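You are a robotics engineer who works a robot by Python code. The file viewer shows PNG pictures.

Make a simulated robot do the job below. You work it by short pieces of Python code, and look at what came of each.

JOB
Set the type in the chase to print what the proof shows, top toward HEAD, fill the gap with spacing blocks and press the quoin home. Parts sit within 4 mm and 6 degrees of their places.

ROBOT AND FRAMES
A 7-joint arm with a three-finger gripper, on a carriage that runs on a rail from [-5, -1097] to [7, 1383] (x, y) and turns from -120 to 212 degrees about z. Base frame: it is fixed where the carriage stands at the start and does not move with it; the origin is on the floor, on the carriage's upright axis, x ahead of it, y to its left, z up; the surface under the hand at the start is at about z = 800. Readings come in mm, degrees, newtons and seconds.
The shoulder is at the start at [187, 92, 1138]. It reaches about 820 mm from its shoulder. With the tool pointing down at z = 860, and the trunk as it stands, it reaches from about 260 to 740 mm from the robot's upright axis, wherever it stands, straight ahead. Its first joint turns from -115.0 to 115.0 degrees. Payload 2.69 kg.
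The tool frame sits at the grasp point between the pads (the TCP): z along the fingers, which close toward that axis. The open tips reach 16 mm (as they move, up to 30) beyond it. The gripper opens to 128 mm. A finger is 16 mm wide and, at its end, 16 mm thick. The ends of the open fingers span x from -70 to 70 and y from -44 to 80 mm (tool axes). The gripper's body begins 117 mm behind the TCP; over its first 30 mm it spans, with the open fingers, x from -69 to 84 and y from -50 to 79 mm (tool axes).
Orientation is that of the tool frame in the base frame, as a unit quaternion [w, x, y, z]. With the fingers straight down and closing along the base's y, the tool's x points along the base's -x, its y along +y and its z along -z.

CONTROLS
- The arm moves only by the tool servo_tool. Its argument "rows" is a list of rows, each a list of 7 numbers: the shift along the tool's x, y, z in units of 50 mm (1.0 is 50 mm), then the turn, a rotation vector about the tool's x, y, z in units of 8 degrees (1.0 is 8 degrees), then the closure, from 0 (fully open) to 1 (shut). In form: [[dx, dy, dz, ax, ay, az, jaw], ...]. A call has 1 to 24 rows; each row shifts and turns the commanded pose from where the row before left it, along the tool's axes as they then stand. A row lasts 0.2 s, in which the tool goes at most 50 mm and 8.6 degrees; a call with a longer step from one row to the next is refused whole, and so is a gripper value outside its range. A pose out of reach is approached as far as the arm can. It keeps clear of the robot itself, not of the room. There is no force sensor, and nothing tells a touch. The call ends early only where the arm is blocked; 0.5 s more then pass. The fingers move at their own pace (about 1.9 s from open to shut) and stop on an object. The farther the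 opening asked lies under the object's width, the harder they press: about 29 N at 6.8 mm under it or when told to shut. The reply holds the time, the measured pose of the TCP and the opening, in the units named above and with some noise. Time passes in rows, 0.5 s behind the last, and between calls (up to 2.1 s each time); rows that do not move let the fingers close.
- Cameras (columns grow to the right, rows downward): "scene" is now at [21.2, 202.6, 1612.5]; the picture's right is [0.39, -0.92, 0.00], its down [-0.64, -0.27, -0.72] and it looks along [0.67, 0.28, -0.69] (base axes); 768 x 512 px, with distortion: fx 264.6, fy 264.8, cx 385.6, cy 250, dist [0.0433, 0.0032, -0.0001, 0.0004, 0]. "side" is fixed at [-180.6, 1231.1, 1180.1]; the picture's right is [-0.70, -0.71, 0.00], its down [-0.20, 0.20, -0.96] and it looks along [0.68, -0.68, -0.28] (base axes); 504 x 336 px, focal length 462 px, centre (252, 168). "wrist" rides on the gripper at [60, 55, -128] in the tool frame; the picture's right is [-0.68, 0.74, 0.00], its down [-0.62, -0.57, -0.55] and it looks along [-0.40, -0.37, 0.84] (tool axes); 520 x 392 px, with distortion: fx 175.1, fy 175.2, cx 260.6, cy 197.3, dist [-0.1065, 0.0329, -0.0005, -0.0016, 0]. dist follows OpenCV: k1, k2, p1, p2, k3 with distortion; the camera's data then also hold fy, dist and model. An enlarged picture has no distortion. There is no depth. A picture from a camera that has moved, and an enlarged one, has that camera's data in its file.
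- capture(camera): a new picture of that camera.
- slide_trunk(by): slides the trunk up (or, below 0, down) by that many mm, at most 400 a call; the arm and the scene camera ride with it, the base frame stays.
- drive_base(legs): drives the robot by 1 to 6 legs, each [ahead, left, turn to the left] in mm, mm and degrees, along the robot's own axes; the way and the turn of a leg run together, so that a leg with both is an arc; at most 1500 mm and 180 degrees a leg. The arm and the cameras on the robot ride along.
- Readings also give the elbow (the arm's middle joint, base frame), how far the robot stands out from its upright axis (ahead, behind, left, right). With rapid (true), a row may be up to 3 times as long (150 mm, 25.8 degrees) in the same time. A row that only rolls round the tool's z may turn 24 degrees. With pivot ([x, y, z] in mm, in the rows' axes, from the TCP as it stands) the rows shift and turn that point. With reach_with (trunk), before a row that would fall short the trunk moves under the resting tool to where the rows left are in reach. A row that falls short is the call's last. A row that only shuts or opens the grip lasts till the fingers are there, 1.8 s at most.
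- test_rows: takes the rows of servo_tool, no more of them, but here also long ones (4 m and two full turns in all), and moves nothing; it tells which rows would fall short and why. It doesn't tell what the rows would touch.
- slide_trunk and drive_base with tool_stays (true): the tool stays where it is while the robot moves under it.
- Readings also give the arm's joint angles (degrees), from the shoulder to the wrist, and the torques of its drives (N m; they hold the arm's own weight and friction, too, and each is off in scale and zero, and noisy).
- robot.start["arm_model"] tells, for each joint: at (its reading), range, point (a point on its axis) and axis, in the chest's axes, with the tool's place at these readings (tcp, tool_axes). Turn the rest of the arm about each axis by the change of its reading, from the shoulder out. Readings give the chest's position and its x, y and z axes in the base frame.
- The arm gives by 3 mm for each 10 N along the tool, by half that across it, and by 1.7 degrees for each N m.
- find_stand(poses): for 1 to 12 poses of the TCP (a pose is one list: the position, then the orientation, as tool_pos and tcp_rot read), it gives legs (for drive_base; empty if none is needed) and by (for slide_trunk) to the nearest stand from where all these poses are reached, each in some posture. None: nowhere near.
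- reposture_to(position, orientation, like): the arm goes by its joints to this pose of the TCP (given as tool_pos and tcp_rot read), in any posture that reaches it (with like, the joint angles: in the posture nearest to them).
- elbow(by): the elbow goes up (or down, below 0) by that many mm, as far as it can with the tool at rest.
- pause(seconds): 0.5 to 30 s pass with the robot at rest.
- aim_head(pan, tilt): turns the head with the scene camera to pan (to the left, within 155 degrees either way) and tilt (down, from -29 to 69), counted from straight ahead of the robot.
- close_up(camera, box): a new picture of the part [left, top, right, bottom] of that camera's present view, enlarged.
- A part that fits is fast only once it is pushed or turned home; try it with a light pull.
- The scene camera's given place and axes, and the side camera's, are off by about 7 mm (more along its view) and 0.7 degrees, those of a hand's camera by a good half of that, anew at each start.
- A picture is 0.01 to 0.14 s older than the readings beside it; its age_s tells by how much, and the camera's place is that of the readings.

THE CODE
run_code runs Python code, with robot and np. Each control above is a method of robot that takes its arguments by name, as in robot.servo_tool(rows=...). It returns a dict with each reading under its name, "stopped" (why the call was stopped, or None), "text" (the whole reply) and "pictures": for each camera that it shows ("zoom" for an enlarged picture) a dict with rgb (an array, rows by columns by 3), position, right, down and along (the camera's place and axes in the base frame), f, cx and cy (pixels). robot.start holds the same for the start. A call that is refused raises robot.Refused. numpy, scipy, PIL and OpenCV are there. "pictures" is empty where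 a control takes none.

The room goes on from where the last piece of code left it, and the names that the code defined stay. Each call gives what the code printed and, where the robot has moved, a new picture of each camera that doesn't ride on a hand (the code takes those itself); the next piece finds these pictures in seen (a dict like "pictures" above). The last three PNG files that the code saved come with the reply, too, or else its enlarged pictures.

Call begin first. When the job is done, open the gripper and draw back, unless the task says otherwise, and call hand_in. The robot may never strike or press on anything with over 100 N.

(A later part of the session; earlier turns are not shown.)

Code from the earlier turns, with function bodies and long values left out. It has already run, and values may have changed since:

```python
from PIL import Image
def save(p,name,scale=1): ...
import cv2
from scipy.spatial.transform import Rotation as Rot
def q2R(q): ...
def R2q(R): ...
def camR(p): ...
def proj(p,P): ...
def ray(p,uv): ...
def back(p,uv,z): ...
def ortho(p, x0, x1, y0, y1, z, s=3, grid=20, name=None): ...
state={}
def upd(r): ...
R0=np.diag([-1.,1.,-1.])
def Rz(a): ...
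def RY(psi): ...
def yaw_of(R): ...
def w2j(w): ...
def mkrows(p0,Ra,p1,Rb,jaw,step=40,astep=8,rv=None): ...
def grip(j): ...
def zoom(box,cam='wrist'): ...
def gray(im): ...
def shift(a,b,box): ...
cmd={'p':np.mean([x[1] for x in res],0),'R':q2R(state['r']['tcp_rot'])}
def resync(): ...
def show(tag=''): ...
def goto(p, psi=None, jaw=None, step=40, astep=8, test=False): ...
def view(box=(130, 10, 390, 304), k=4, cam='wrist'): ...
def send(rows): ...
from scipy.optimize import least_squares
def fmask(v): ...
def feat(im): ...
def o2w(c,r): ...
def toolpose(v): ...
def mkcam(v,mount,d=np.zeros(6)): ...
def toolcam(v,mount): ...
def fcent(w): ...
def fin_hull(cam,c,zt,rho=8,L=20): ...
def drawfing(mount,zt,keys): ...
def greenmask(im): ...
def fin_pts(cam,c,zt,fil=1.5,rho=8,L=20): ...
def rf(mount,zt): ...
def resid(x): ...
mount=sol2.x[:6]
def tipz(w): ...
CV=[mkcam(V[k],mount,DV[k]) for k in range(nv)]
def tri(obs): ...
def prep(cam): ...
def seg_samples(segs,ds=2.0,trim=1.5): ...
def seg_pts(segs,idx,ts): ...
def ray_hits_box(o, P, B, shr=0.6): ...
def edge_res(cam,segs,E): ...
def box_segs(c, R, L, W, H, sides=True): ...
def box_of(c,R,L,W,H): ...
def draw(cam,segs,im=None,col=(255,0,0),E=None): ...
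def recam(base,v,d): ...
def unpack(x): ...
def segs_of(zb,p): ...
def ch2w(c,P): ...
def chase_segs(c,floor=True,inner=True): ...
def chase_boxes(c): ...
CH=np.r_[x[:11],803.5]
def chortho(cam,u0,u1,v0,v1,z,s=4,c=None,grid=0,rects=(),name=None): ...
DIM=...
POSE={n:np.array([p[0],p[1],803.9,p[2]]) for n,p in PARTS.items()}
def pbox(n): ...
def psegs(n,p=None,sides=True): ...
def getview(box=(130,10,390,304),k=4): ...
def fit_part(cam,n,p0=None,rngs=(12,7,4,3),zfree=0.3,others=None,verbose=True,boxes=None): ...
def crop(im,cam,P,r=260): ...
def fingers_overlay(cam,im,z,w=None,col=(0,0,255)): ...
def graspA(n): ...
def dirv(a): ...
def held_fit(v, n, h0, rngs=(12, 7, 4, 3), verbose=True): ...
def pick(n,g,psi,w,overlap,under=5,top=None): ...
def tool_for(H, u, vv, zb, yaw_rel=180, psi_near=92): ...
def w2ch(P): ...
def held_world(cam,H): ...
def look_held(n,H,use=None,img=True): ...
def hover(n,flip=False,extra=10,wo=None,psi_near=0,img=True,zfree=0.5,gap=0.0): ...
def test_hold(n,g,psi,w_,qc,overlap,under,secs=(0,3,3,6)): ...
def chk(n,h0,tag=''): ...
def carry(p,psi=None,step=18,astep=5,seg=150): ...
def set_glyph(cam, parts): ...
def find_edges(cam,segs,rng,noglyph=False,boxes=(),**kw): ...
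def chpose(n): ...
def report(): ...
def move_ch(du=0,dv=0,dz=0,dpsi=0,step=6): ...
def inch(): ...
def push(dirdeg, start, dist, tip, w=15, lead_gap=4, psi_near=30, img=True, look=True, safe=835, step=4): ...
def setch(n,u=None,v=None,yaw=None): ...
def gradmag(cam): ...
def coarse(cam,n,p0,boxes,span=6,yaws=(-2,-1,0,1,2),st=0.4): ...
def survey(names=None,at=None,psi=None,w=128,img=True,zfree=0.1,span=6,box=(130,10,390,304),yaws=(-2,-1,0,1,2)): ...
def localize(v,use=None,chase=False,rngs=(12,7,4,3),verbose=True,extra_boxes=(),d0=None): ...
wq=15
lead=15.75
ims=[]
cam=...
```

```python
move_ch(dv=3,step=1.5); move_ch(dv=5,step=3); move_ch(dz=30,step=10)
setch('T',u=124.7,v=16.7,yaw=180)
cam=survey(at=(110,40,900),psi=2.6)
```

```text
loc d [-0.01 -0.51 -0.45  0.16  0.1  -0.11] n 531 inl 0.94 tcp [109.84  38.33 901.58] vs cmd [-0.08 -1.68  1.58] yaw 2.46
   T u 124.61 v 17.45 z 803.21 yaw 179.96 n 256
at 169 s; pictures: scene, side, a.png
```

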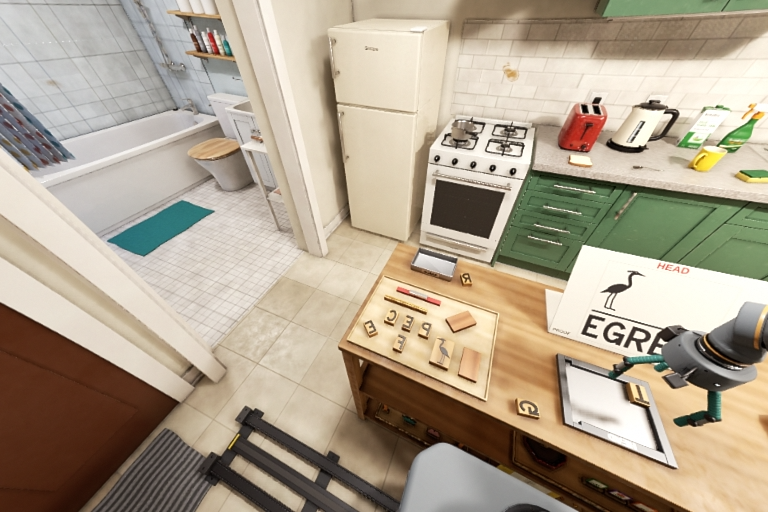

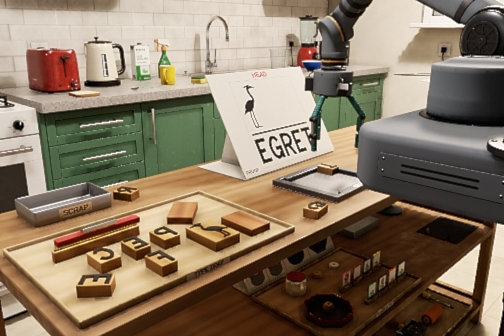

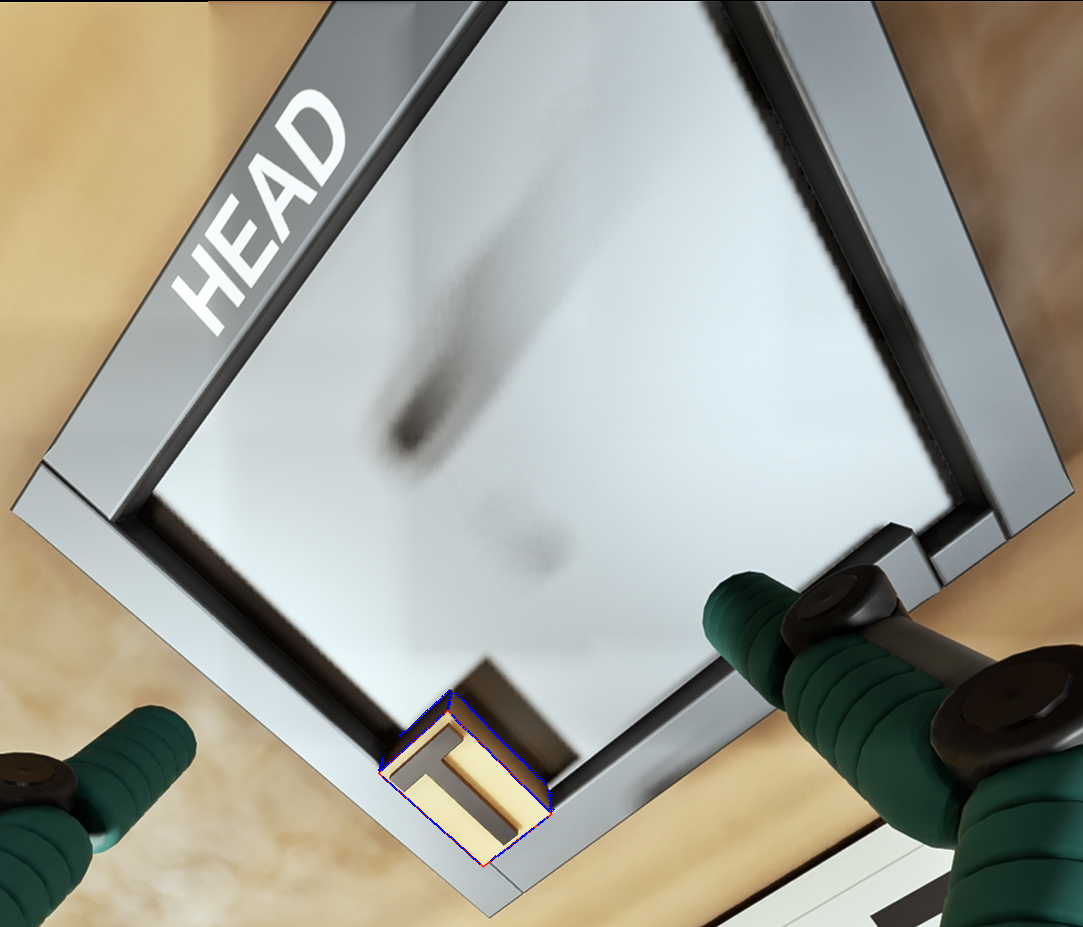

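```python
def push(dirdeg,start,dist,tip,w=15,lead_gap=5,psi_near=30,look=True,safe=835,step=3,back=7):
    d=dirv(dirdeg); lead=(w/2+8)/2+8; psi=CH[2]+dirdeg+180-90; psi=psi_near+((psi-psi_near+180)%360-180)
    s=np.array([start[0],start[1],0.])-d*(lead+lead_gap)
    zs=safe+tipz(w)
    if cmd['p'][2]<zs: goto([cmd['p'][0],cmd['p'][1],zs],step=15)
    goto(ch2w(CH,s+[0,0,cmd['p'][2]]),psi,jaw=w2j(w),step=30); goto(ch2w(CH,s+[0,0,zs-3]),psi,step=20)
    off=np.zeros(3); dpsi=0
    if look:
        v=getview(); cam=localize(v,use=[],chase=True,verbose=False); off=cam['tp']-cmd['p']; dpsi=(yaw_of(cam['tR'])-cmd['psi']+180)%360-180
        print('tool off',off,'dpsi %.2f'%dpsi); assert np.abs(off).max()<5
    P=lambda q,z: ch2w(CH,q+[0,0,z+tipz(w)])-off
    goto(P(s,safe-5),psi-dpsi,step=10); goto(P(s,tip),step=6)
    goto(P(s+d*(lead_gap+dist-3),tip),step=step); goto(P(s+d*(lead_gap+dist),tip),step=1); print('pushed, read',w2ch(state['p']),'want',s+d*(lead_gap+dist),state['r']['joint torques'])
    goto(P(s+d*(lead_gap+dist-3),tip),step=1); goto(P(s+d*(lead_gap+dist-back),tip),step=3); goto(P(s+d*(lead_gap+dist-back),safe+5),step=10)
def take(n,g,psi,w_,qc,overlap,under=7,lift=32,top=None):
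    z=qc[2]+(DIM[n][2] if top is None else top)-overlap+tipz(w_)
    goto([g[0],g[1],cmd['p'][2]-3],psi,step=6); goto([g[0],g[1],z],psi,step=5)
    grip(w2j(w_-under)); send([[0,0,0,0,0,0,state['jaw']]]*2); show('gripped')
    h0=(cmd['R'].T@(qc[:3]-cmd['p']),cmd['R'].T@Rz(qc[3])); state['held']=n
    goto([g[0],g[1],z+8],psi,step=4); goto([g[0],g[1],z+lift],psi,step=10)
    v=getview(box=(190,110,330,250)); H,im=held_fit(v,n,h0,rngs=(8,5,3,3)); Image.fromarray(im).save('b.png'); print('w',state['w'])
    return H
goto([500,560,900],-45,step=30)
g,psi,w_,qc=hover('E1',psi_near=-60)
```

```text
E1 fit [478.19 853.75 800.88  -1.01] n 183 inl 0.83
corr [-1.2  -1.02 -4.57] dpsi -0.66 cmd-read [ 1.1   1.05 -1.55]
at 174 s; pictures: scene, side, a.png
```

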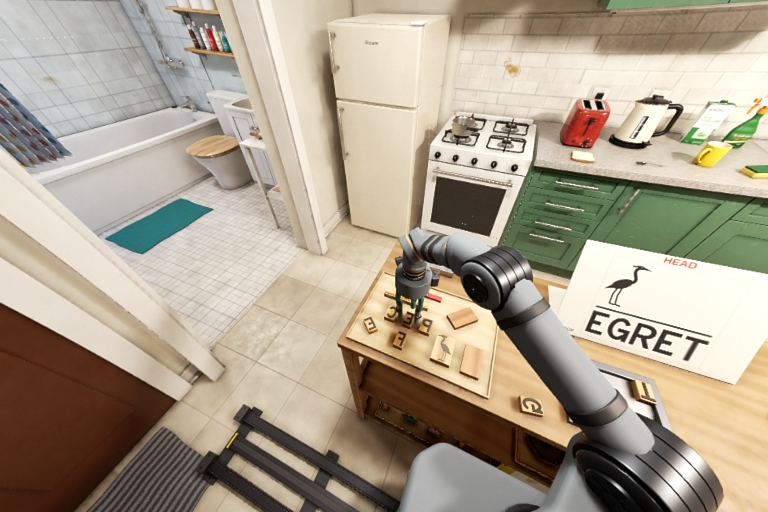

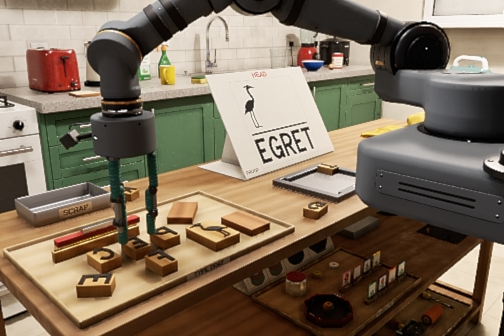

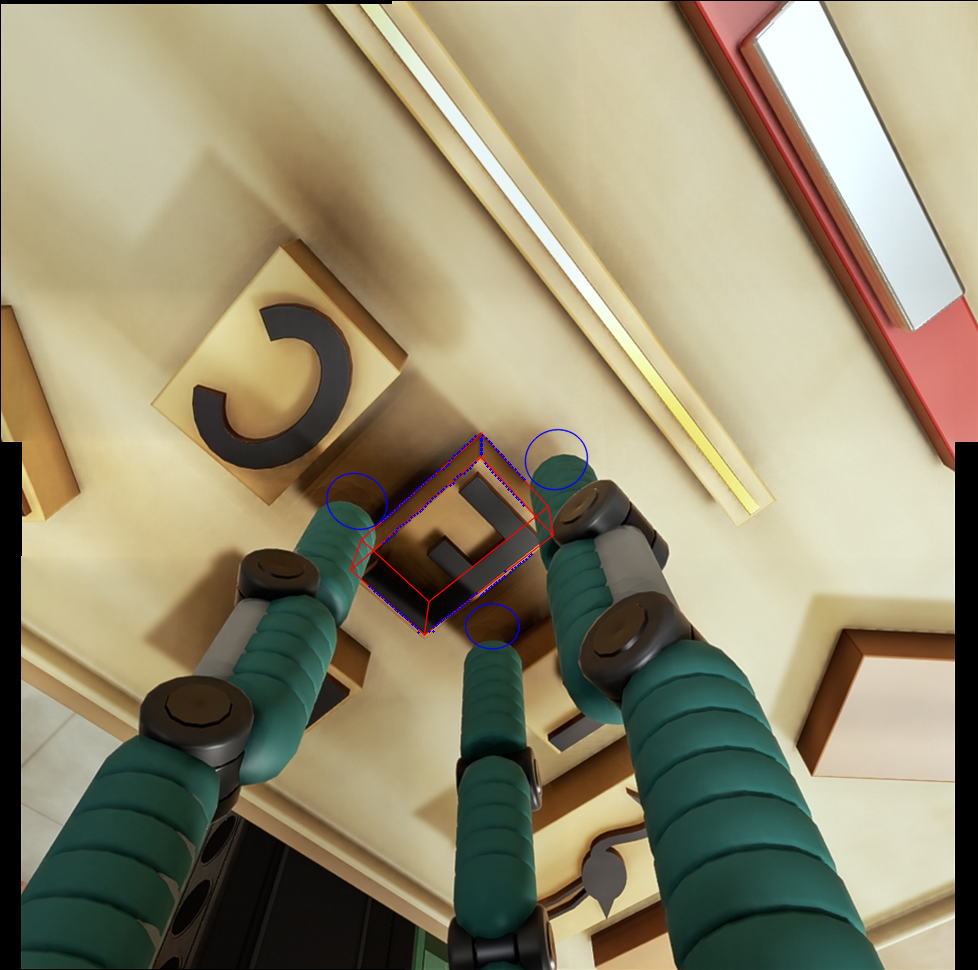

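```python
def aim(n,flip=False,wo=None,gap=0.0,img=True,use=None,chase=False,psi0=None):
    w_,off=graspA(n) if wo is None else wo
    v=getview(); cam=localize(v,use=use,chase=chase); q,E=fit_part(cam,n,zfree=0.03,rngs=(5,3,3))
    im=fingers_overlay(cam,draw(cam,psegs(n,q),E=E),q[2]+DIM[n][2])
    if img: Image.fromarray(crop(im,cam,q[:3],350)).save('a.png')
    dpos=cmd['p']-cam['tp']; dyaw=(cmd['psi']-yaw_of(cam['tR'])+180)%360-180
    qc=np.r_[q[:3]+dpos,q[3]+dyaw]; a=qc[3]+(180 if flip is True else flip); g2=qc[:3]+dirv(a)*(off+gap); psi=cmd['psi']; psi2=psi+((a-90-psi+180)%360-180)
    print('corr',(g2-cmd['p'])[:2],'dpsi %.2f'%(psi2-psi),'dz %.2f'%dpos[2])
    return g2,psi2,w_,qc
def hover(n,flip=False,extra=10,wo=None,psi_near=0,gap=0.0,clear=12,**kw):
    w_,off=graspA(n) if wo is None else wo
    p=POSE[n]; a=p[3]+(180 if flip is True else flip); g=p[:3]+dirv(a)*(off+gap); psi=psi_near+((a-90-psi_near+180)%360-180)
    zt=p[2]+19.4+tipz(w_)
    goto([g[0],g[1],max(890,cmd['p'][2])],psi,jaw=w2j(w_+extra),step=30); goto([g[0],g[1],zt+clear],step=15); 
    return aim(n,flip,wo,gap,**kw)
g,psi,w_,qc=aim('E1')
H=take('E1',g,psi,w_,qc,13,lift=38)
```

```text
loc d [ 1.06  1.05 -1.45 -0.1  -0.05  0.05] n 1187 inl 0.90 tcp [110.38 652.73 867.14] vs cmd [-0.04 -0.01  0.1 ] yaw -90.30
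E1 fit [480.33 855.8  803.9   -0.62] n 181 inl 0.93
corr [-0.12  0.02] dpsi -0.31 dz -0.10
gripped p [486.2 856.1 842.1] err [-0.6  0.4  2.2] yaw -90.8 tilt 0.1 w 35.0 J [25.1, -79.1, 64.8, 61.6, -17.1, 62.8, 128.3]
held E1 dx [0.41 0.   1.01 0.25 1.05 0.37] c [ 0.41 -6.44 37.15] n 149 inl 0.86
w 35.0
at 179 s; pictures: scene, side, a.png, b.png
```

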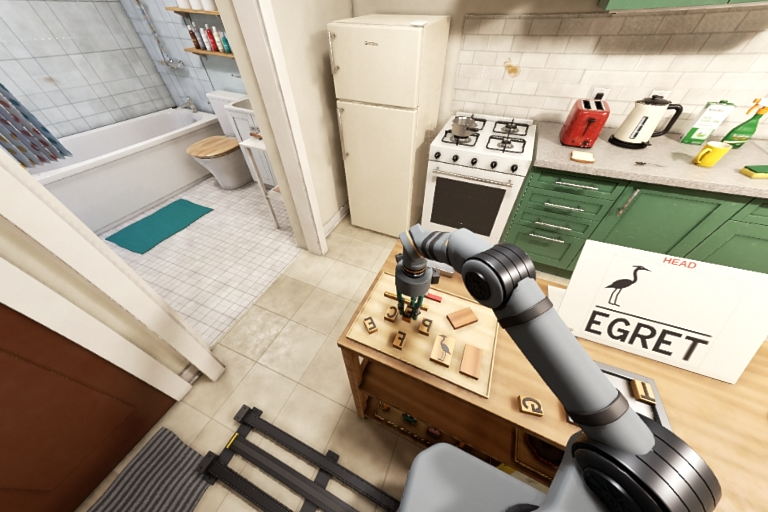

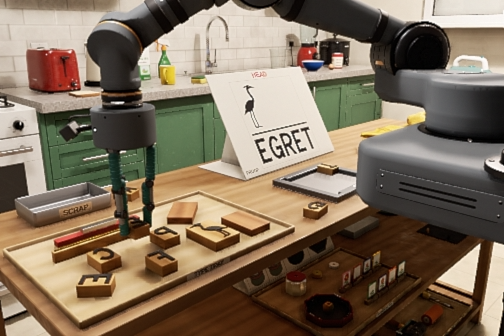

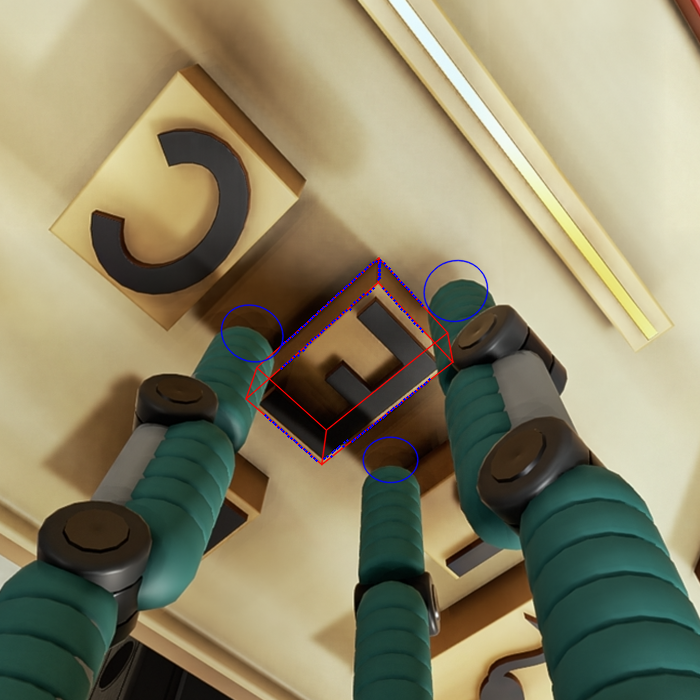

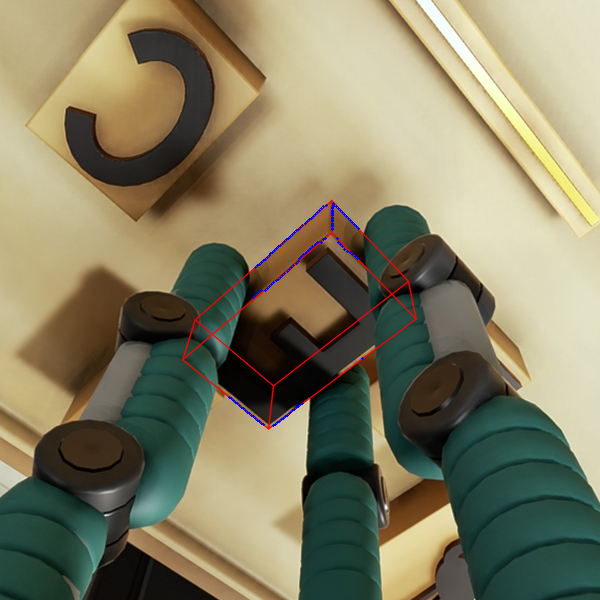

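```python
def bring(n,H,u,vv,yaw_rel=180,psi_near=92,via=True,zc=None,hov=26):
    tp,psi=tool_for(H,u,vv,CH[11],yaw_rel,psi_near); zc=tp[2]+36 if zc is None else zc
    if via:
        carry([500,540,cmd['p'][2]]); carry([500,480,zc],psi)
    carry([tp[0],tp[1],zc],psi); carry(tp+[0,0,hov],step=10); show()
    return look_held(n,H)
v,cam,H2,pc,yw=bring('E1',H,124.5,69)
```

```text
p [520.8 273.8 866.1] err [-0.3  0.5  0.9] yaw 93.1 tilt 0.1 w 35.0 J [67.6, -51.6, 50.7, 92.3, -11.1, 42.8, -119.6]
held E1 dx [ 0.28  0.13 -1.27  0.27 -1.41 -0.33] c [ 0.69 -6.31 35.89] n 118 inl 0.97
loc d [ 0.   -0.82 -0.63 -0.14  0.09 -0.05] n 538 inl 0.88 tcp [118.39  69.44 865.31] vs cmd [0.33 0.08 0.16] yaw 92.90
part in chase [124.74  68.65 829.43] yaw 180.25 tilt 0.59
at 199 s; pictures: scene, side, a.png
```

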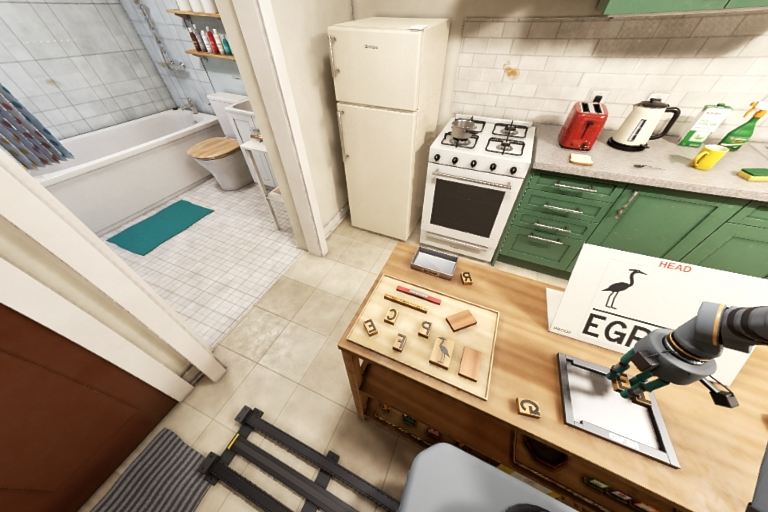

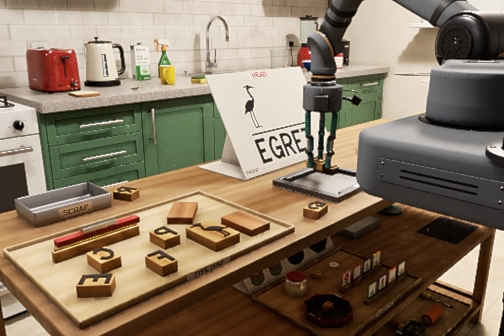

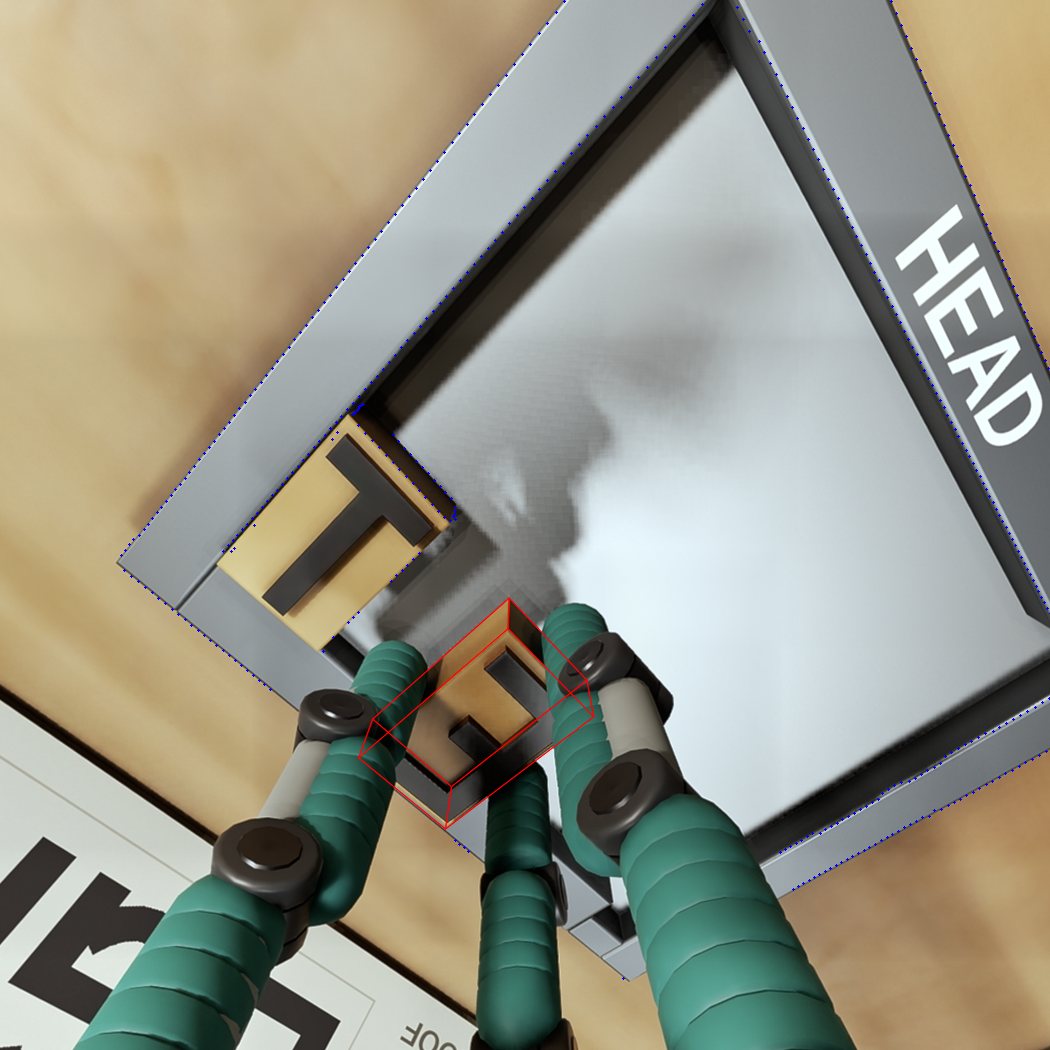

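```python
def setdown(n,pc,yw,u,vv,wrel,yaw_rel=180,zb=None,rise=22):
    zb=CH[11]+0.7 if zb is None else zb
    dpsi=(yaw_rel-yw+180)%360-180
    move_ch(u-pc[0],vv-pc[1],-3,dpsi,step=3); move_ch(0,0,zb+6-(pc[2]-3),step=5); move_ch(0,0,-6,step=2); show('set')
    grip(w2j(wrel)); send([[0,0,0,0,0,0,state['jaw']]]); state['held']=None
    POSE[n]=np.r_[ch2w(CH,[u,vv,CH[11]]),CH[2]+yaw_rel]
    move_ch(0,0,rise,step=4)
pc[2]-=0.5
setdown('E1',pc,yw,124.5,69,w_+5,rise=26)
push(-90,(124.5,84),21.0,809)
setch('E1',v=48)
cam=survey(at=(110,60,895),psi=2.6)
```

```text
set p [521.6 274.1 840.2] err [0.8 0.5 1.3] yaw 92.9 tilt 0.1 w 35.0 J [67.4, -51.6, 54.5, 91.8, -10.0, 39.0, -118.5]
tool off [-0.18  1.2   0.87] dpsi -0.18
pushed, read [124.62  78.77 836.6 ] want [124.5   78.75   0.  ] [0.26, 0.53, -23.67, -3.95, -0.26, -0.05, -0.05]
loc d [ 0.36  0.18 -0.81  0.07  0.07 -0.12] n 543 inl 0.97 tcp [111.    60.54 895.08] vs cmd [0.97 0.58 0.08] yaw 2.35
   E1 u 124.07 v 48.71 z 804.83 yaw 179.74 n 238
   T u 124.92 v 16.96 z 801.96 yaw 179.41 n 165
at 218 s; pictures: scene, side, a.png
```

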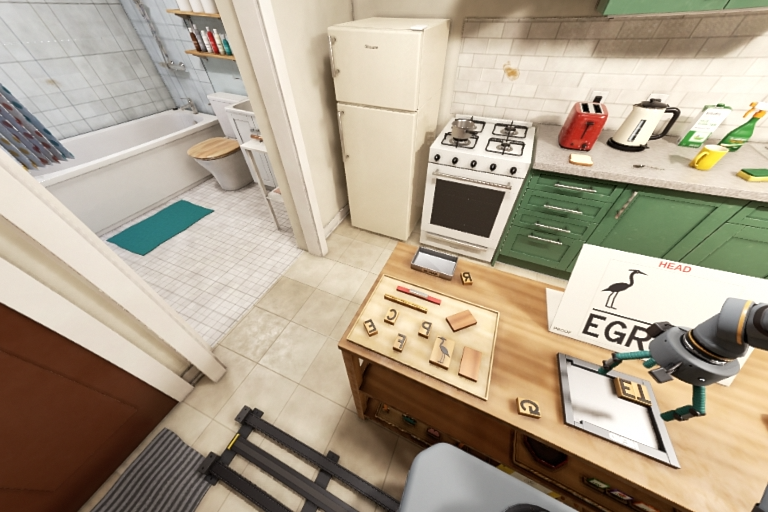

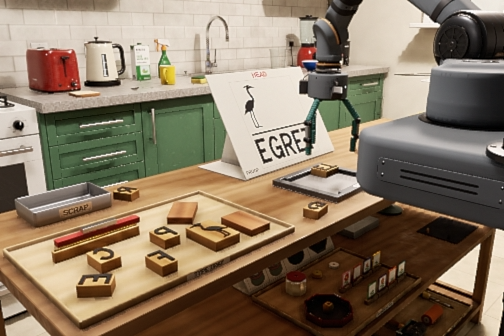

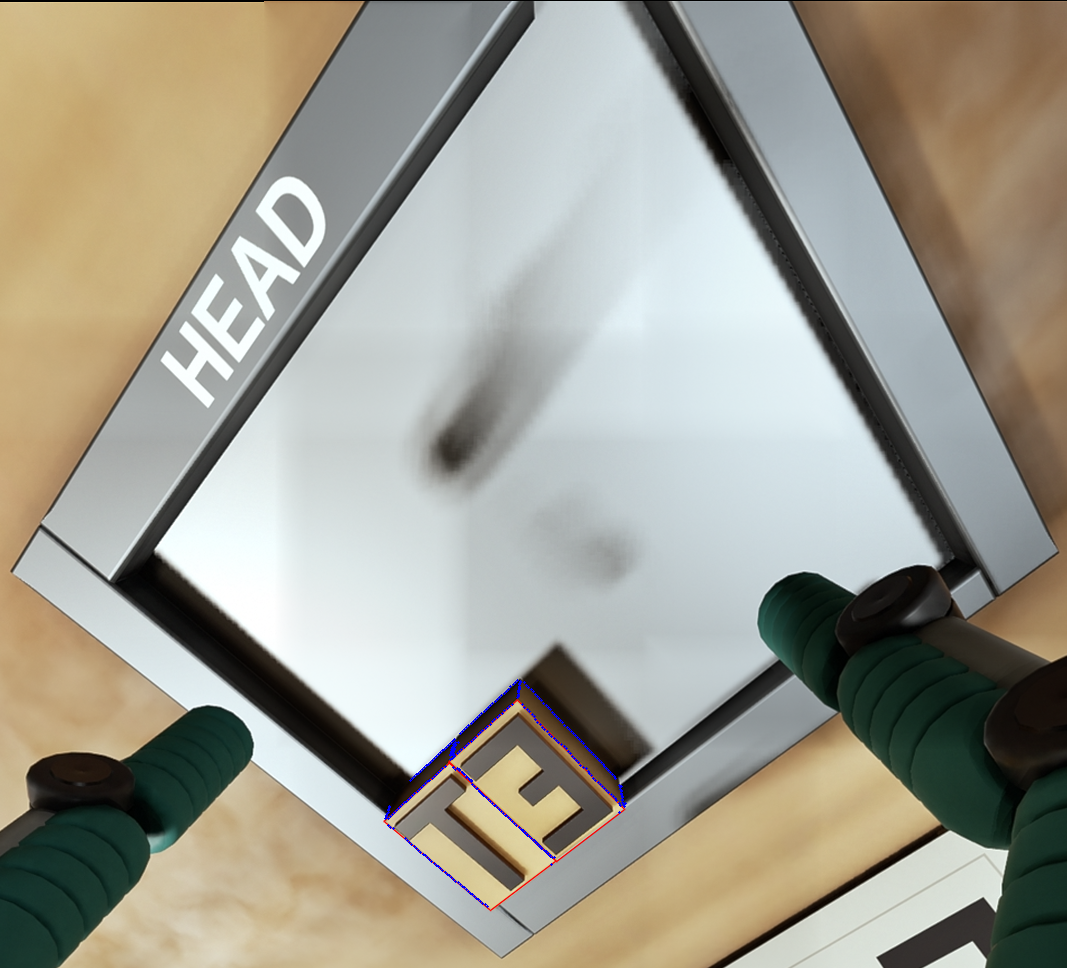

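```python
def fit_part(cam,n,p0=None,rngs=(12,7,4,3),zfree=0.3,others=None,verbose=True,boxes=None):
    p=(POSE[n] if p0 is None else np.array(p0,float)).copy(); z0=p[2]
    if boxes is None: boxes=[pbox(m) for m in POSE if m!=n and m!=state.get('held')]+chase_boxes(CH)
    for rng in rngs:
        E=find_edges(cam,psegs(n,p),rng,noglyph=True,boxes=boxes+[box_of(p[:3],Rz(p[3]),*DIM[n])],ds=1.0); fs=max(1,rng/4)
        def f(x):
            r=edge_res(cam,psegs(n,x),E); return np.r_[np.sign(r)*fs*np.sqrt(np.log1p((r/fs)**2)),(x[2]-z0)/zfree,(x-p)*0.05]
        s=least_squares(f,p); p=s.x
    if verbose: print(n,'fit',p,'n',len(E[0]),'inl %.2f'%np.mean(np.abs(s.fun)<1.1))
    return p,E
setch('E1',v=47.8,u=124.6); setch('T',yaw=180)
Q=back(CV[10],[[717,1000],[795,1036],[823,997],[743,968]],820); print(Q,Q.mean(0))
ortho(CV[10],680,800,640,780,820,s=5,grid=10,name='a.png')
c=Q.mean(0)
for psi in (-60,0,60,120): 
    print(psi,robot.find_stand(poses=[[float(c[0]),float(c[1]),838.,*map(float,R2q(RY(psi)))],[float(c[0]),float(c[1]),880.,*map(float,R2q(RY(psi)))]])['text'])
```

```text
[[728.1  694.91 820.  ]
 [780.4  710.39 820.  ]
 [765.9  740.44 820.  ]
 [719.35 720.58 820.  ]] [748.44 716.58 820.  ]
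-60 legs: None
by: None
0 legs: None
by: None
60 legs: None
by: None
120 legs: None
by: None
at 218 s; pictures: scene, side, a.png
```

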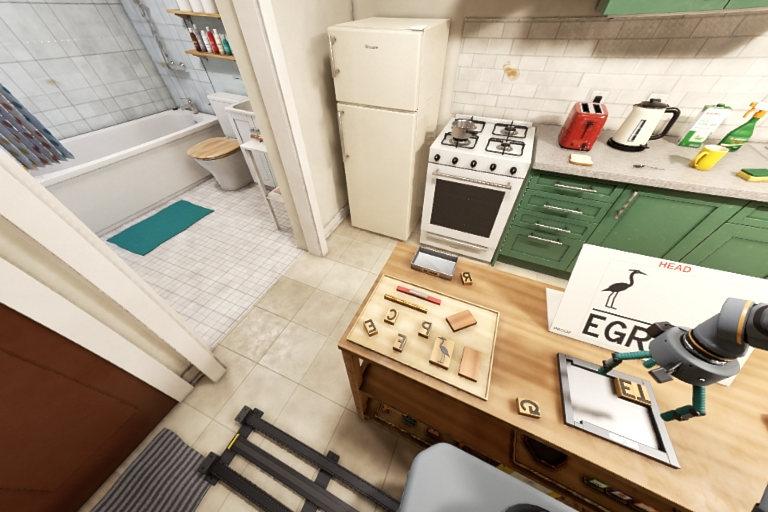

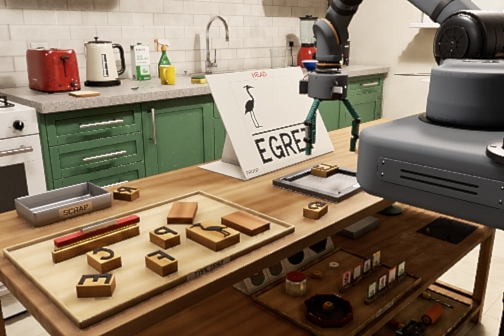

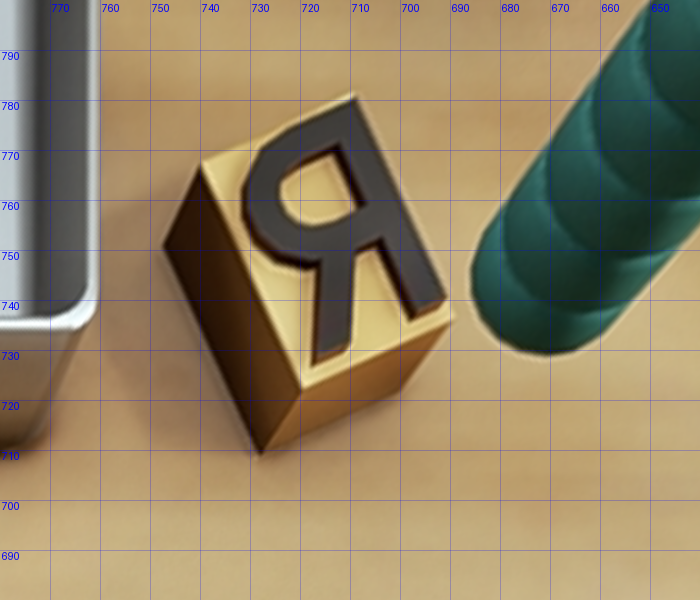

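```python
def RT(psi,tilt): return Rot.from_rotvec(tilt,degrees=True).as_matrix()@RY(psi)
cmd['tilt']=np.zeros(3)
def goto(p,psi=None,jaw=None,step=40,astep=8,test=False,tilt=None):
    if jaw is not None and not test: state['jaw']=jaw
    if psi is None: psi=cmd['psi']
    t0=cmd['tilt']; t1=t0 if tilt is None else np.asarray(tilt,float)
    p=np.asarray(p,float); p0=cmd['p'].copy(); Rc=cmd['R'].copy(); s0=cmd['psi']
    if test: step=150; astep=25
    E=Rot.from_matrix(RT(s0,t0).T@Rc).as_rotvec()
    n=max(1,int(np.ceil(np.linalg.norm(p-p0)/step)),int(np.ceil((np.degrees(np.linalg.norm(E))+abs(psi-s0)+np.linalg.norm(t1-t0))/astep)))
    rows=[]
    for i in range(1,n+1):
        Rn=RT(s0+(psi-s0)*i/n,t0+(t1-t0)*i/n)@Rot.from_rotvec(E*(1-i/n)).as_matrix()
        rows.append([*map(float,Rc.T@(p-p0)/n/50),*map(float,Rot.from_matrix(Rc.T@Rn).as_rotvec(degrees=True)/8),float(state['jaw'])]); Rc=Rn
    if test: print(robot.test_rows(rows=rows)['text']); return
    r=send(rows); cmd['psi']=psi; cmd['tilt']=t1
    return r
def drive(dy):
    before=state['r']['chest axes']; r=upd(robot.drive_base(legs=[[0,float(dy),0]])); upd(robot.pause(seconds=0.5)); print(r['stopped'],state['r']['robot x, y, heading'],state['r']['chest position'],before,state['r']['chest axes'])
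    resync(); cmd['psi']=cmd['psi']+((yaw_of(cmd['R'])-cmd['psi']+180)%360-180); show()
POSE['R']=np.array([752,715,800.,24])
goto([560,530,900],-66,step=30,jaw=w2j(52)); drive(188)
for t in (3,4,5,6): goto([756,717,837],-66,tilt=[0,-t,0],test=True)
```

```text
None [2.6, 714.9, 0.3] [3.6, 718.5, 1158.7] [[1.0, 0.0056, -0.0001], [-0.0056, 1.0, -0.0001], [0.0001, 0.0001, 1.0]] [[1.0, 0.0042, -0.0001], [-0.0042, 1.0, 0.0], [0.0001, 0.0, 1.0]]
 p [561.2 718.9 900.1] err [0. 0. 0.] yaw -66.2 tilt 0.2 w 52.6 J [45.4, -61.3, 44.6, 96.0, -11.9, 45.5, 70.4]
every row is in reach
every row is in reach
every row is in reach
every row is in reach
at 223 s; pictures: scene, side
```

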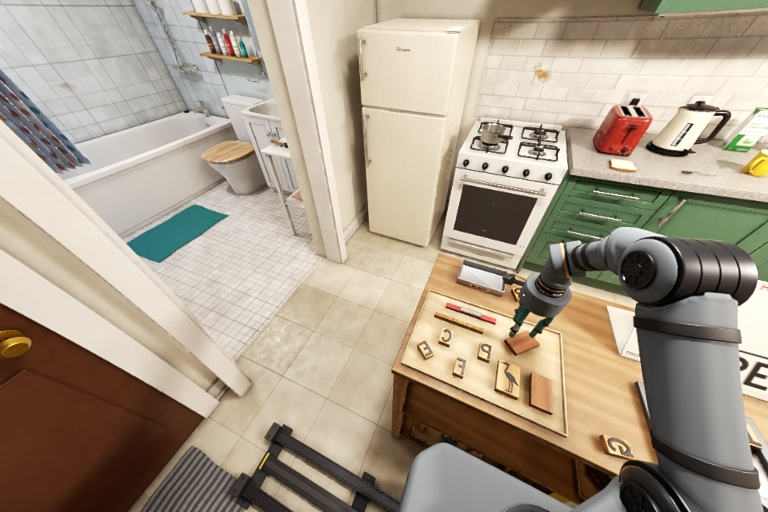

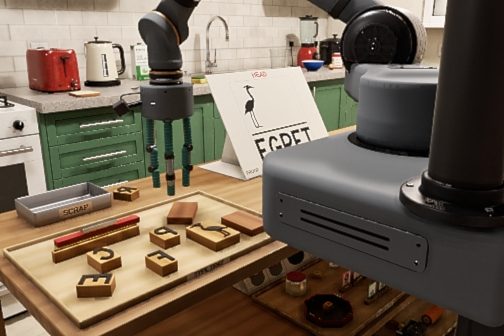

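```python
w_,off=graspA('R'); print(w_,off)
goto([690,716,890],-66,tilt=[0,-4,0],step=20,jaw=w2j(w_+10)); show()
v1=getview(); c1=localize(v1,use=['spB','quoin','rule']); POSE['R'],E=fit_part(c1,'R',zfree=0.1); 
g=POSE['R'][:3]+dirv(POSE['R'][3])*off
goto([g[0]-2.5,g[1],868],POSE['R'][3]-90,step=12); show()
v=getview(); cam=v['base']; q,E=fit_part(cam,'R',zfree=0.1)
im=fingers_overlay(cam,draw(cam,psegs('R',q),E=E),q[2]+19.4); Image.fromarray(crop(im,cam,q[:3],400)).save('a.png')
save(zoom([60,130,200,230],'side'),'b.png',1.5)
```

```text
41.735026918962575 4.132486540518713
 p [690.9 717.  890.5] err [0.9 1.  0.5] yaw -66.2 tilt 3.8 w 52.6 J [29.3, -38.0, 59.7, 65.0, -16.8, 60.3, 59.3]
loc d [-0.63 -0.05 -0.03  0.09 -0.11  0.29] n 239 inl 0.85 tcp [306.53 504.9  889.91] vs cmd [-0.44  0.95 -0.09] yaw -66.00
R fit [752.34 714.88 799.99  24.8 ] n 160 inl 0.98
 p [754.6 717.2 869.1] err [1.  0.6 1.1] yaw -65.2 tilt 4.2 w 52.6 J [11.9, -15.0, 75.6, 34.7, -22.0, 77.4, 46.8]
R fit [753.13 714.17 800.06  24.61] n 185 inl 0.96
at 226 s; pictures: scene, side, a.png, b.png
```

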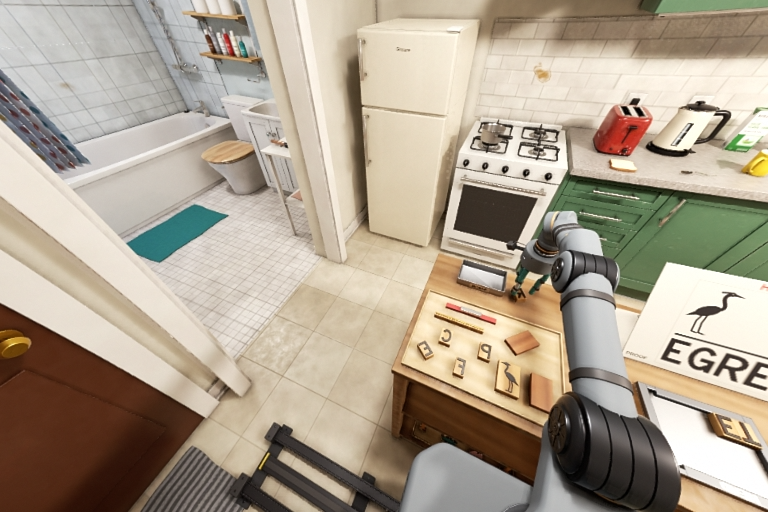

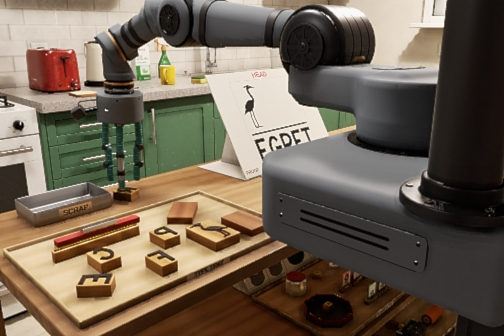

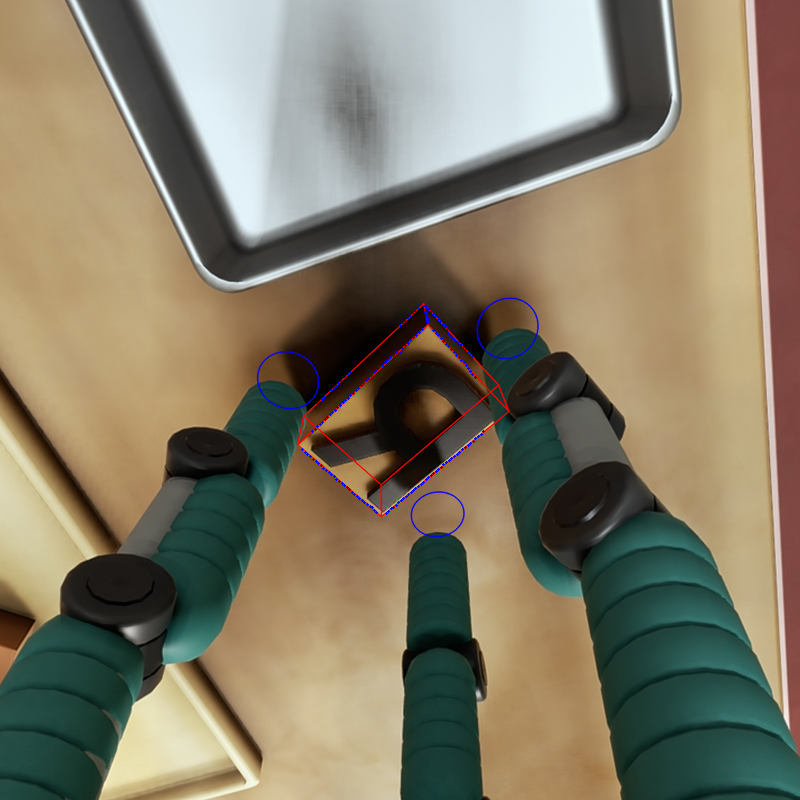

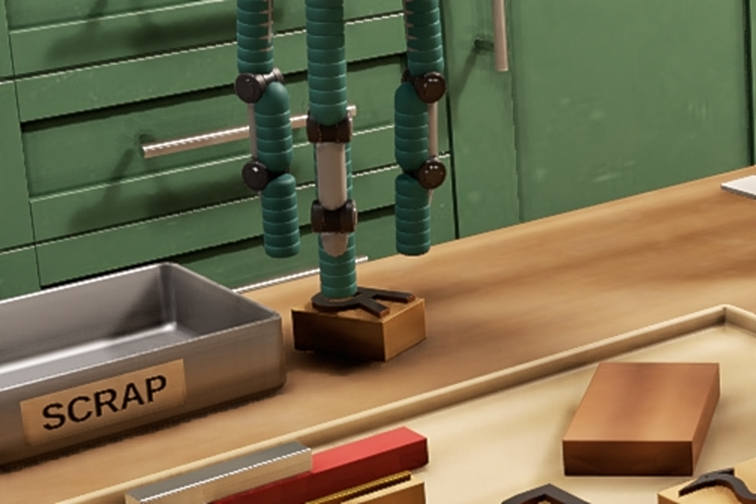

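```python
dpos=cmd['p']-cam['tp']; print(dpos)
qc=np.r_[q[:3]+dpos,q[3]]; a=qc[3]; g=qc[:3]+dirv(a)*(off-1.75); psi=a-90
goto([g[0],g[1],864],psi,tilt=-4.3*dirv(a+90),step=5)
H=take('R',g,psi,w_,qc,13,lift=20)
carry([690,700,880]); goto([650,680,880],tilt=[0,0,0],step=12); show()
v=getview(box=(190,110,330,250)); H,im=held_fit(v,'R',(H[0],cmd['R'].T@Rz(psi+90)),rngs=(8,5,3,3)); Image.fromarray(im).save('a.png')
print(Rot.from_matrix(H[1]@(R0.T@Rz(90)).T).as_rotvec(degrees=True))
```

```text
[ 0.39 -1.03 -1.59]
gripped p [755.1 714.9 836.5] err [-0.6  0.8  1.8] yaw -65.3 tilt 4.3 w 40.0 J [10.9, -12.5, 80.7, 31.4, -19.2, 75.3, 45.2]
held R dx [ 0.05 -0.38  0.77 -0.73  0.24 -0.03] c [ 0.05 -5.47 36.73] n 177 inl 0.97
w 40.0
 p [648.8 679.8 880.1] err [-1.2 -0.2  0.1] yaw -65.3 tilt 0.3 w 40.0 J [33.0, -38.6, 56.1, 74.3, -15.6, 58.3, 55.6]
held R dx [ 0.24  0.48 -1.55  2.21 -0.07 -0.27] c [ 0.28 -5.   35.18] n 174 inl 0.94
[ 2.21 -0.07 -0.27]
at 235 s; pictures: scene, side, b.png, a.png
```

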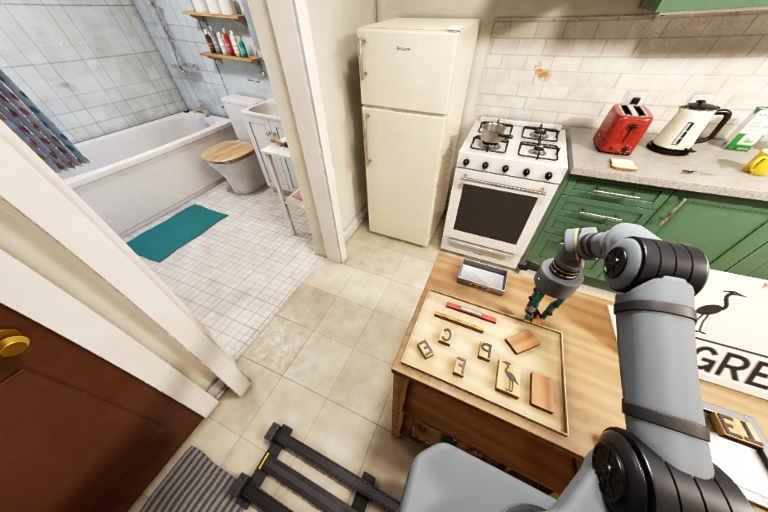

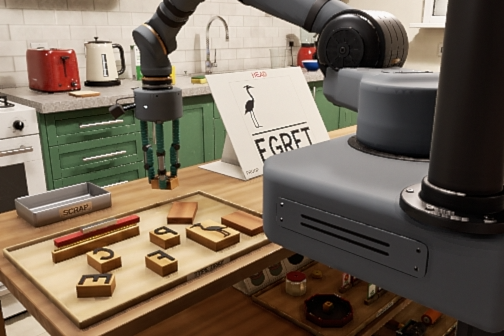

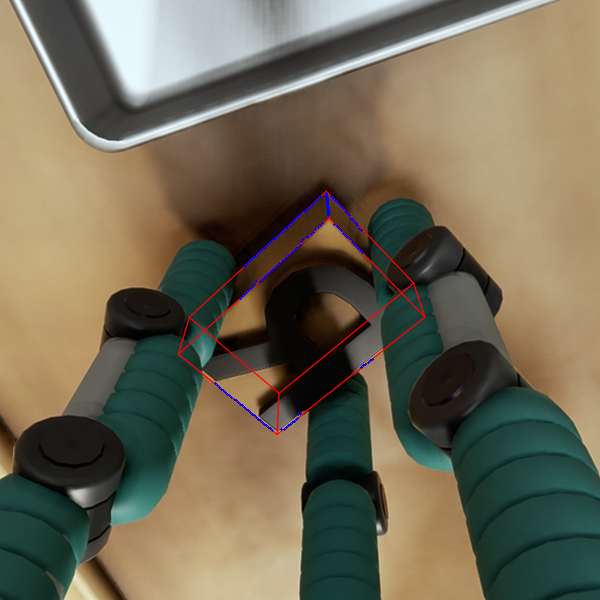

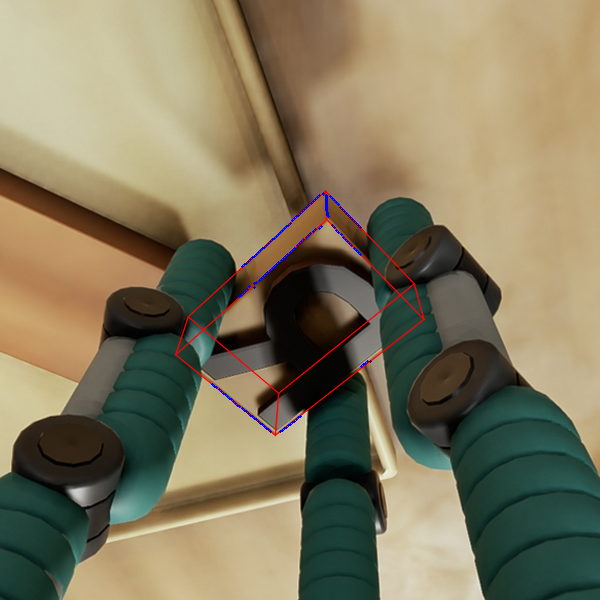

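```python
H=(np.array([0.15,-5.3,36.0]),Rot.from_rotvec([3.3,0,-0.2],degrees=True).as_matrix()@R0.T@Rz(90))
tp,psi=tool_for(H,124,63+21+17,CH[11]); goto(tp,psi,test=True)
carry([560,620,880])
v,cam,H2,pc,yw=bring('R',H,124,101)
```

```text
every row is in reach
 p [519.9 305.5 863.6] err [-0.4  0.4 -0.4] yaw 92.3 tilt 0.2 w 39.5 J [63.8, -28.5, 61.6, 67.3, -16.0, 59.5, -143.3]
held R dx [ 0.07 -0.   -0.41  0.13 -0.14  0.25] c [ 0.22 -5.3  35.59] n 134 inl 0.99
loc d [ 0.57  0.57 -0.69  0.05  0.19 -0.09] n 581 inl 0.91 tcp [118.84 102.64 862.66] vs cmd [ 0.07  1.48 -1.34] yaw 92.19
part in chase [124.12 102.32 827.07] yaw 179.53 tilt 3.40
at 252 s; pictures: scene, side, a.png
```

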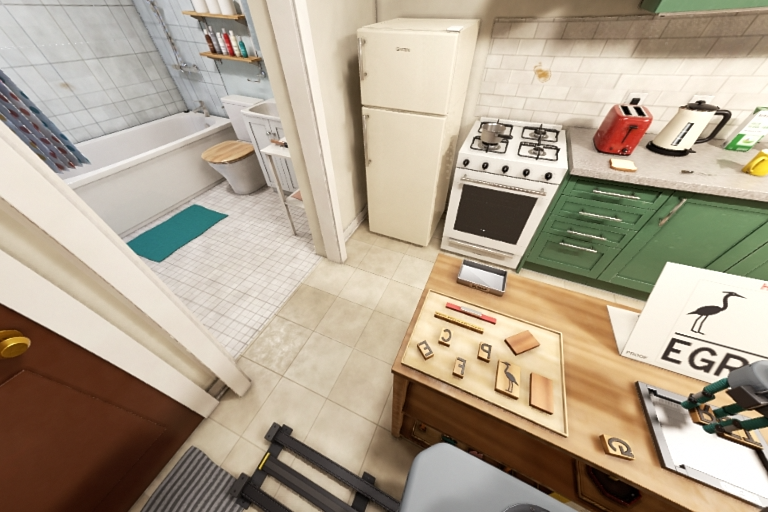

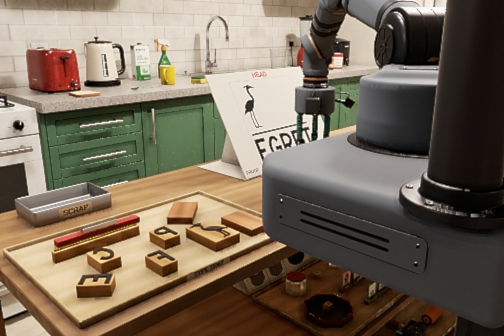

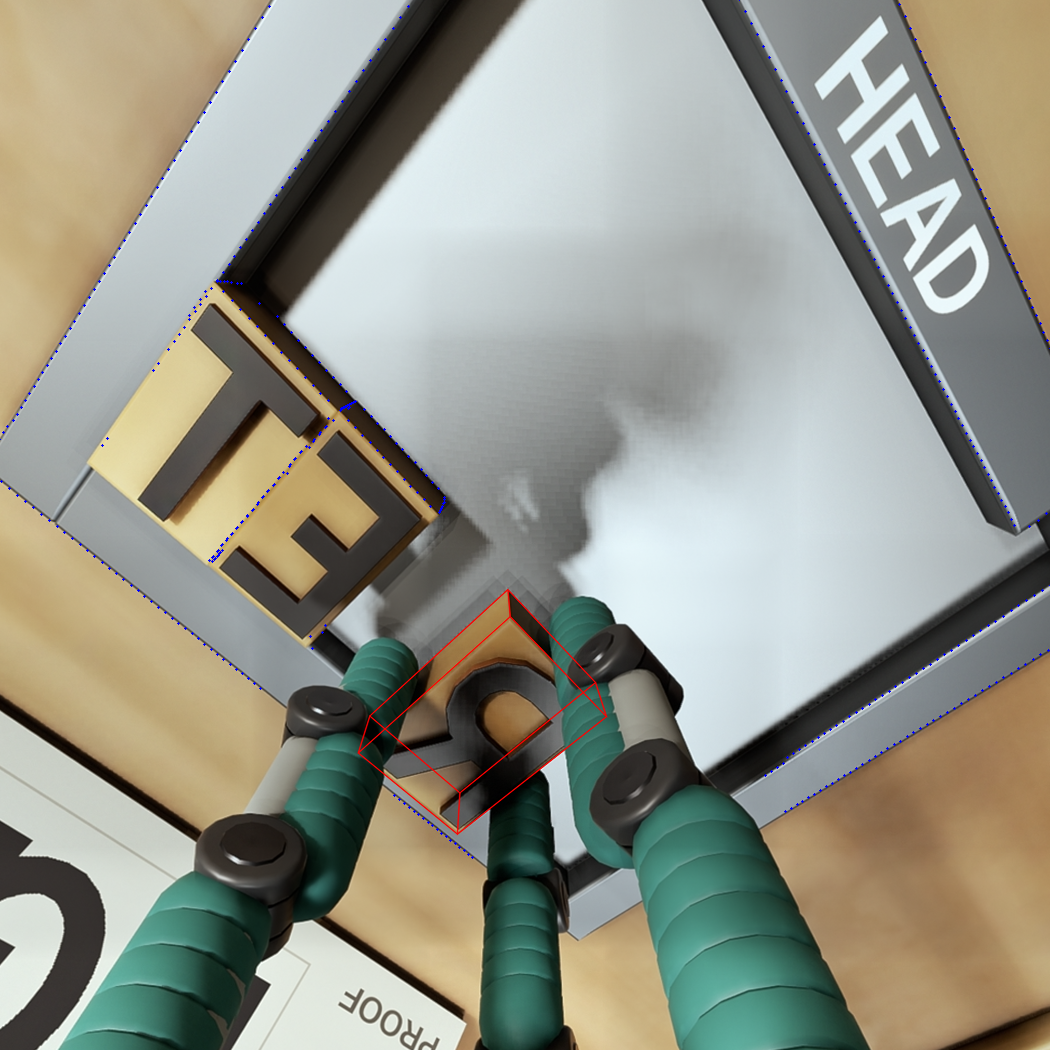

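```python
setdown('R',pc,yw,124.2,101.5,w_+5,zb=CH[11]+2.0,rise=26)
goto([500,490,900],45,step=25); drive(-188)
cam=survey(at=(110,90,895),psi=2.6,img=False)
q=chpose('R'); push(-90,(q[0],q[1]+17),q[1]+17-96.8,809)
setch('R',v=79.8)
cam=survey(at=(110,70,895),psi=2.6)
```

```text
set p [519.7 304.2 839.2] err [-0.7 -0.1 -1.7] yaw 92.8 tilt 0.2 w 39.5 J [63.7, -28.2, 64.6, 66.7, -15.1, 56.6, -143.2]
None [0.3, 528.7, 0.1] [3.0, 528.9, 1154.3] [[1.0, 0.0042, -0.0002], [-0.0042, 1.0, 0.0002], [0.0002, -0.0002, 1.0]] [[1.0, 0.0032, 0.0], [-0.0032, 1.0, 0.0], [0.0, 0.0, 1.0]]
 p [499.2 299.5 898.2] err [0. 0. 0.] yaw 44.8 tilt 0.2 w 46.9 J [63.8, -49.9, 40.9, 103.7, -10.5, 41.0, -69.2]
loc d [-0.54 -0.22 -0.2  -0.05  0.21 -0.28] n 570 inl 0.95 tcp [110.78  89.42 895.63] vs cmd [ 0.81 -0.54  0.63] yaw 2.34
   E1 u 124.79 v 47.94 z 802.16 yaw 180.06 n 246
   T u 124.99 v 17.05 z 801.97 yaw 179.59 n 141
   R u 123.77 v 101.36 z 802.13 yaw 180.09 n 275
tool off [ 1.92  1.11 -0.69] dpsi -0.30
pushed, read [121.55 112.55 839.5 ] want [123.77 112.55   0.  ] [-0.06, 0.36, -21.52, -3.62, -0.26, -0.15, -0.12]
loc d [ 0.65  0.05 -0.68  0.07  0.08 -0.14] n 534 inl 0.96 tcp [112.35  70.14 896.08] vs cmd [2.34 0.24 1.08] yaw 2.46
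   E1 u 124.77 v 48.17 z 802.04 yaw 180.04 n 200
   T u 124.95 v 16.86 z 801.96 yaw 179.72 n 165
   R u 123.72 v 79.62 z 802.04 yaw 179.87 n 277
at 275 s; pictures: scene, side, a.png
```

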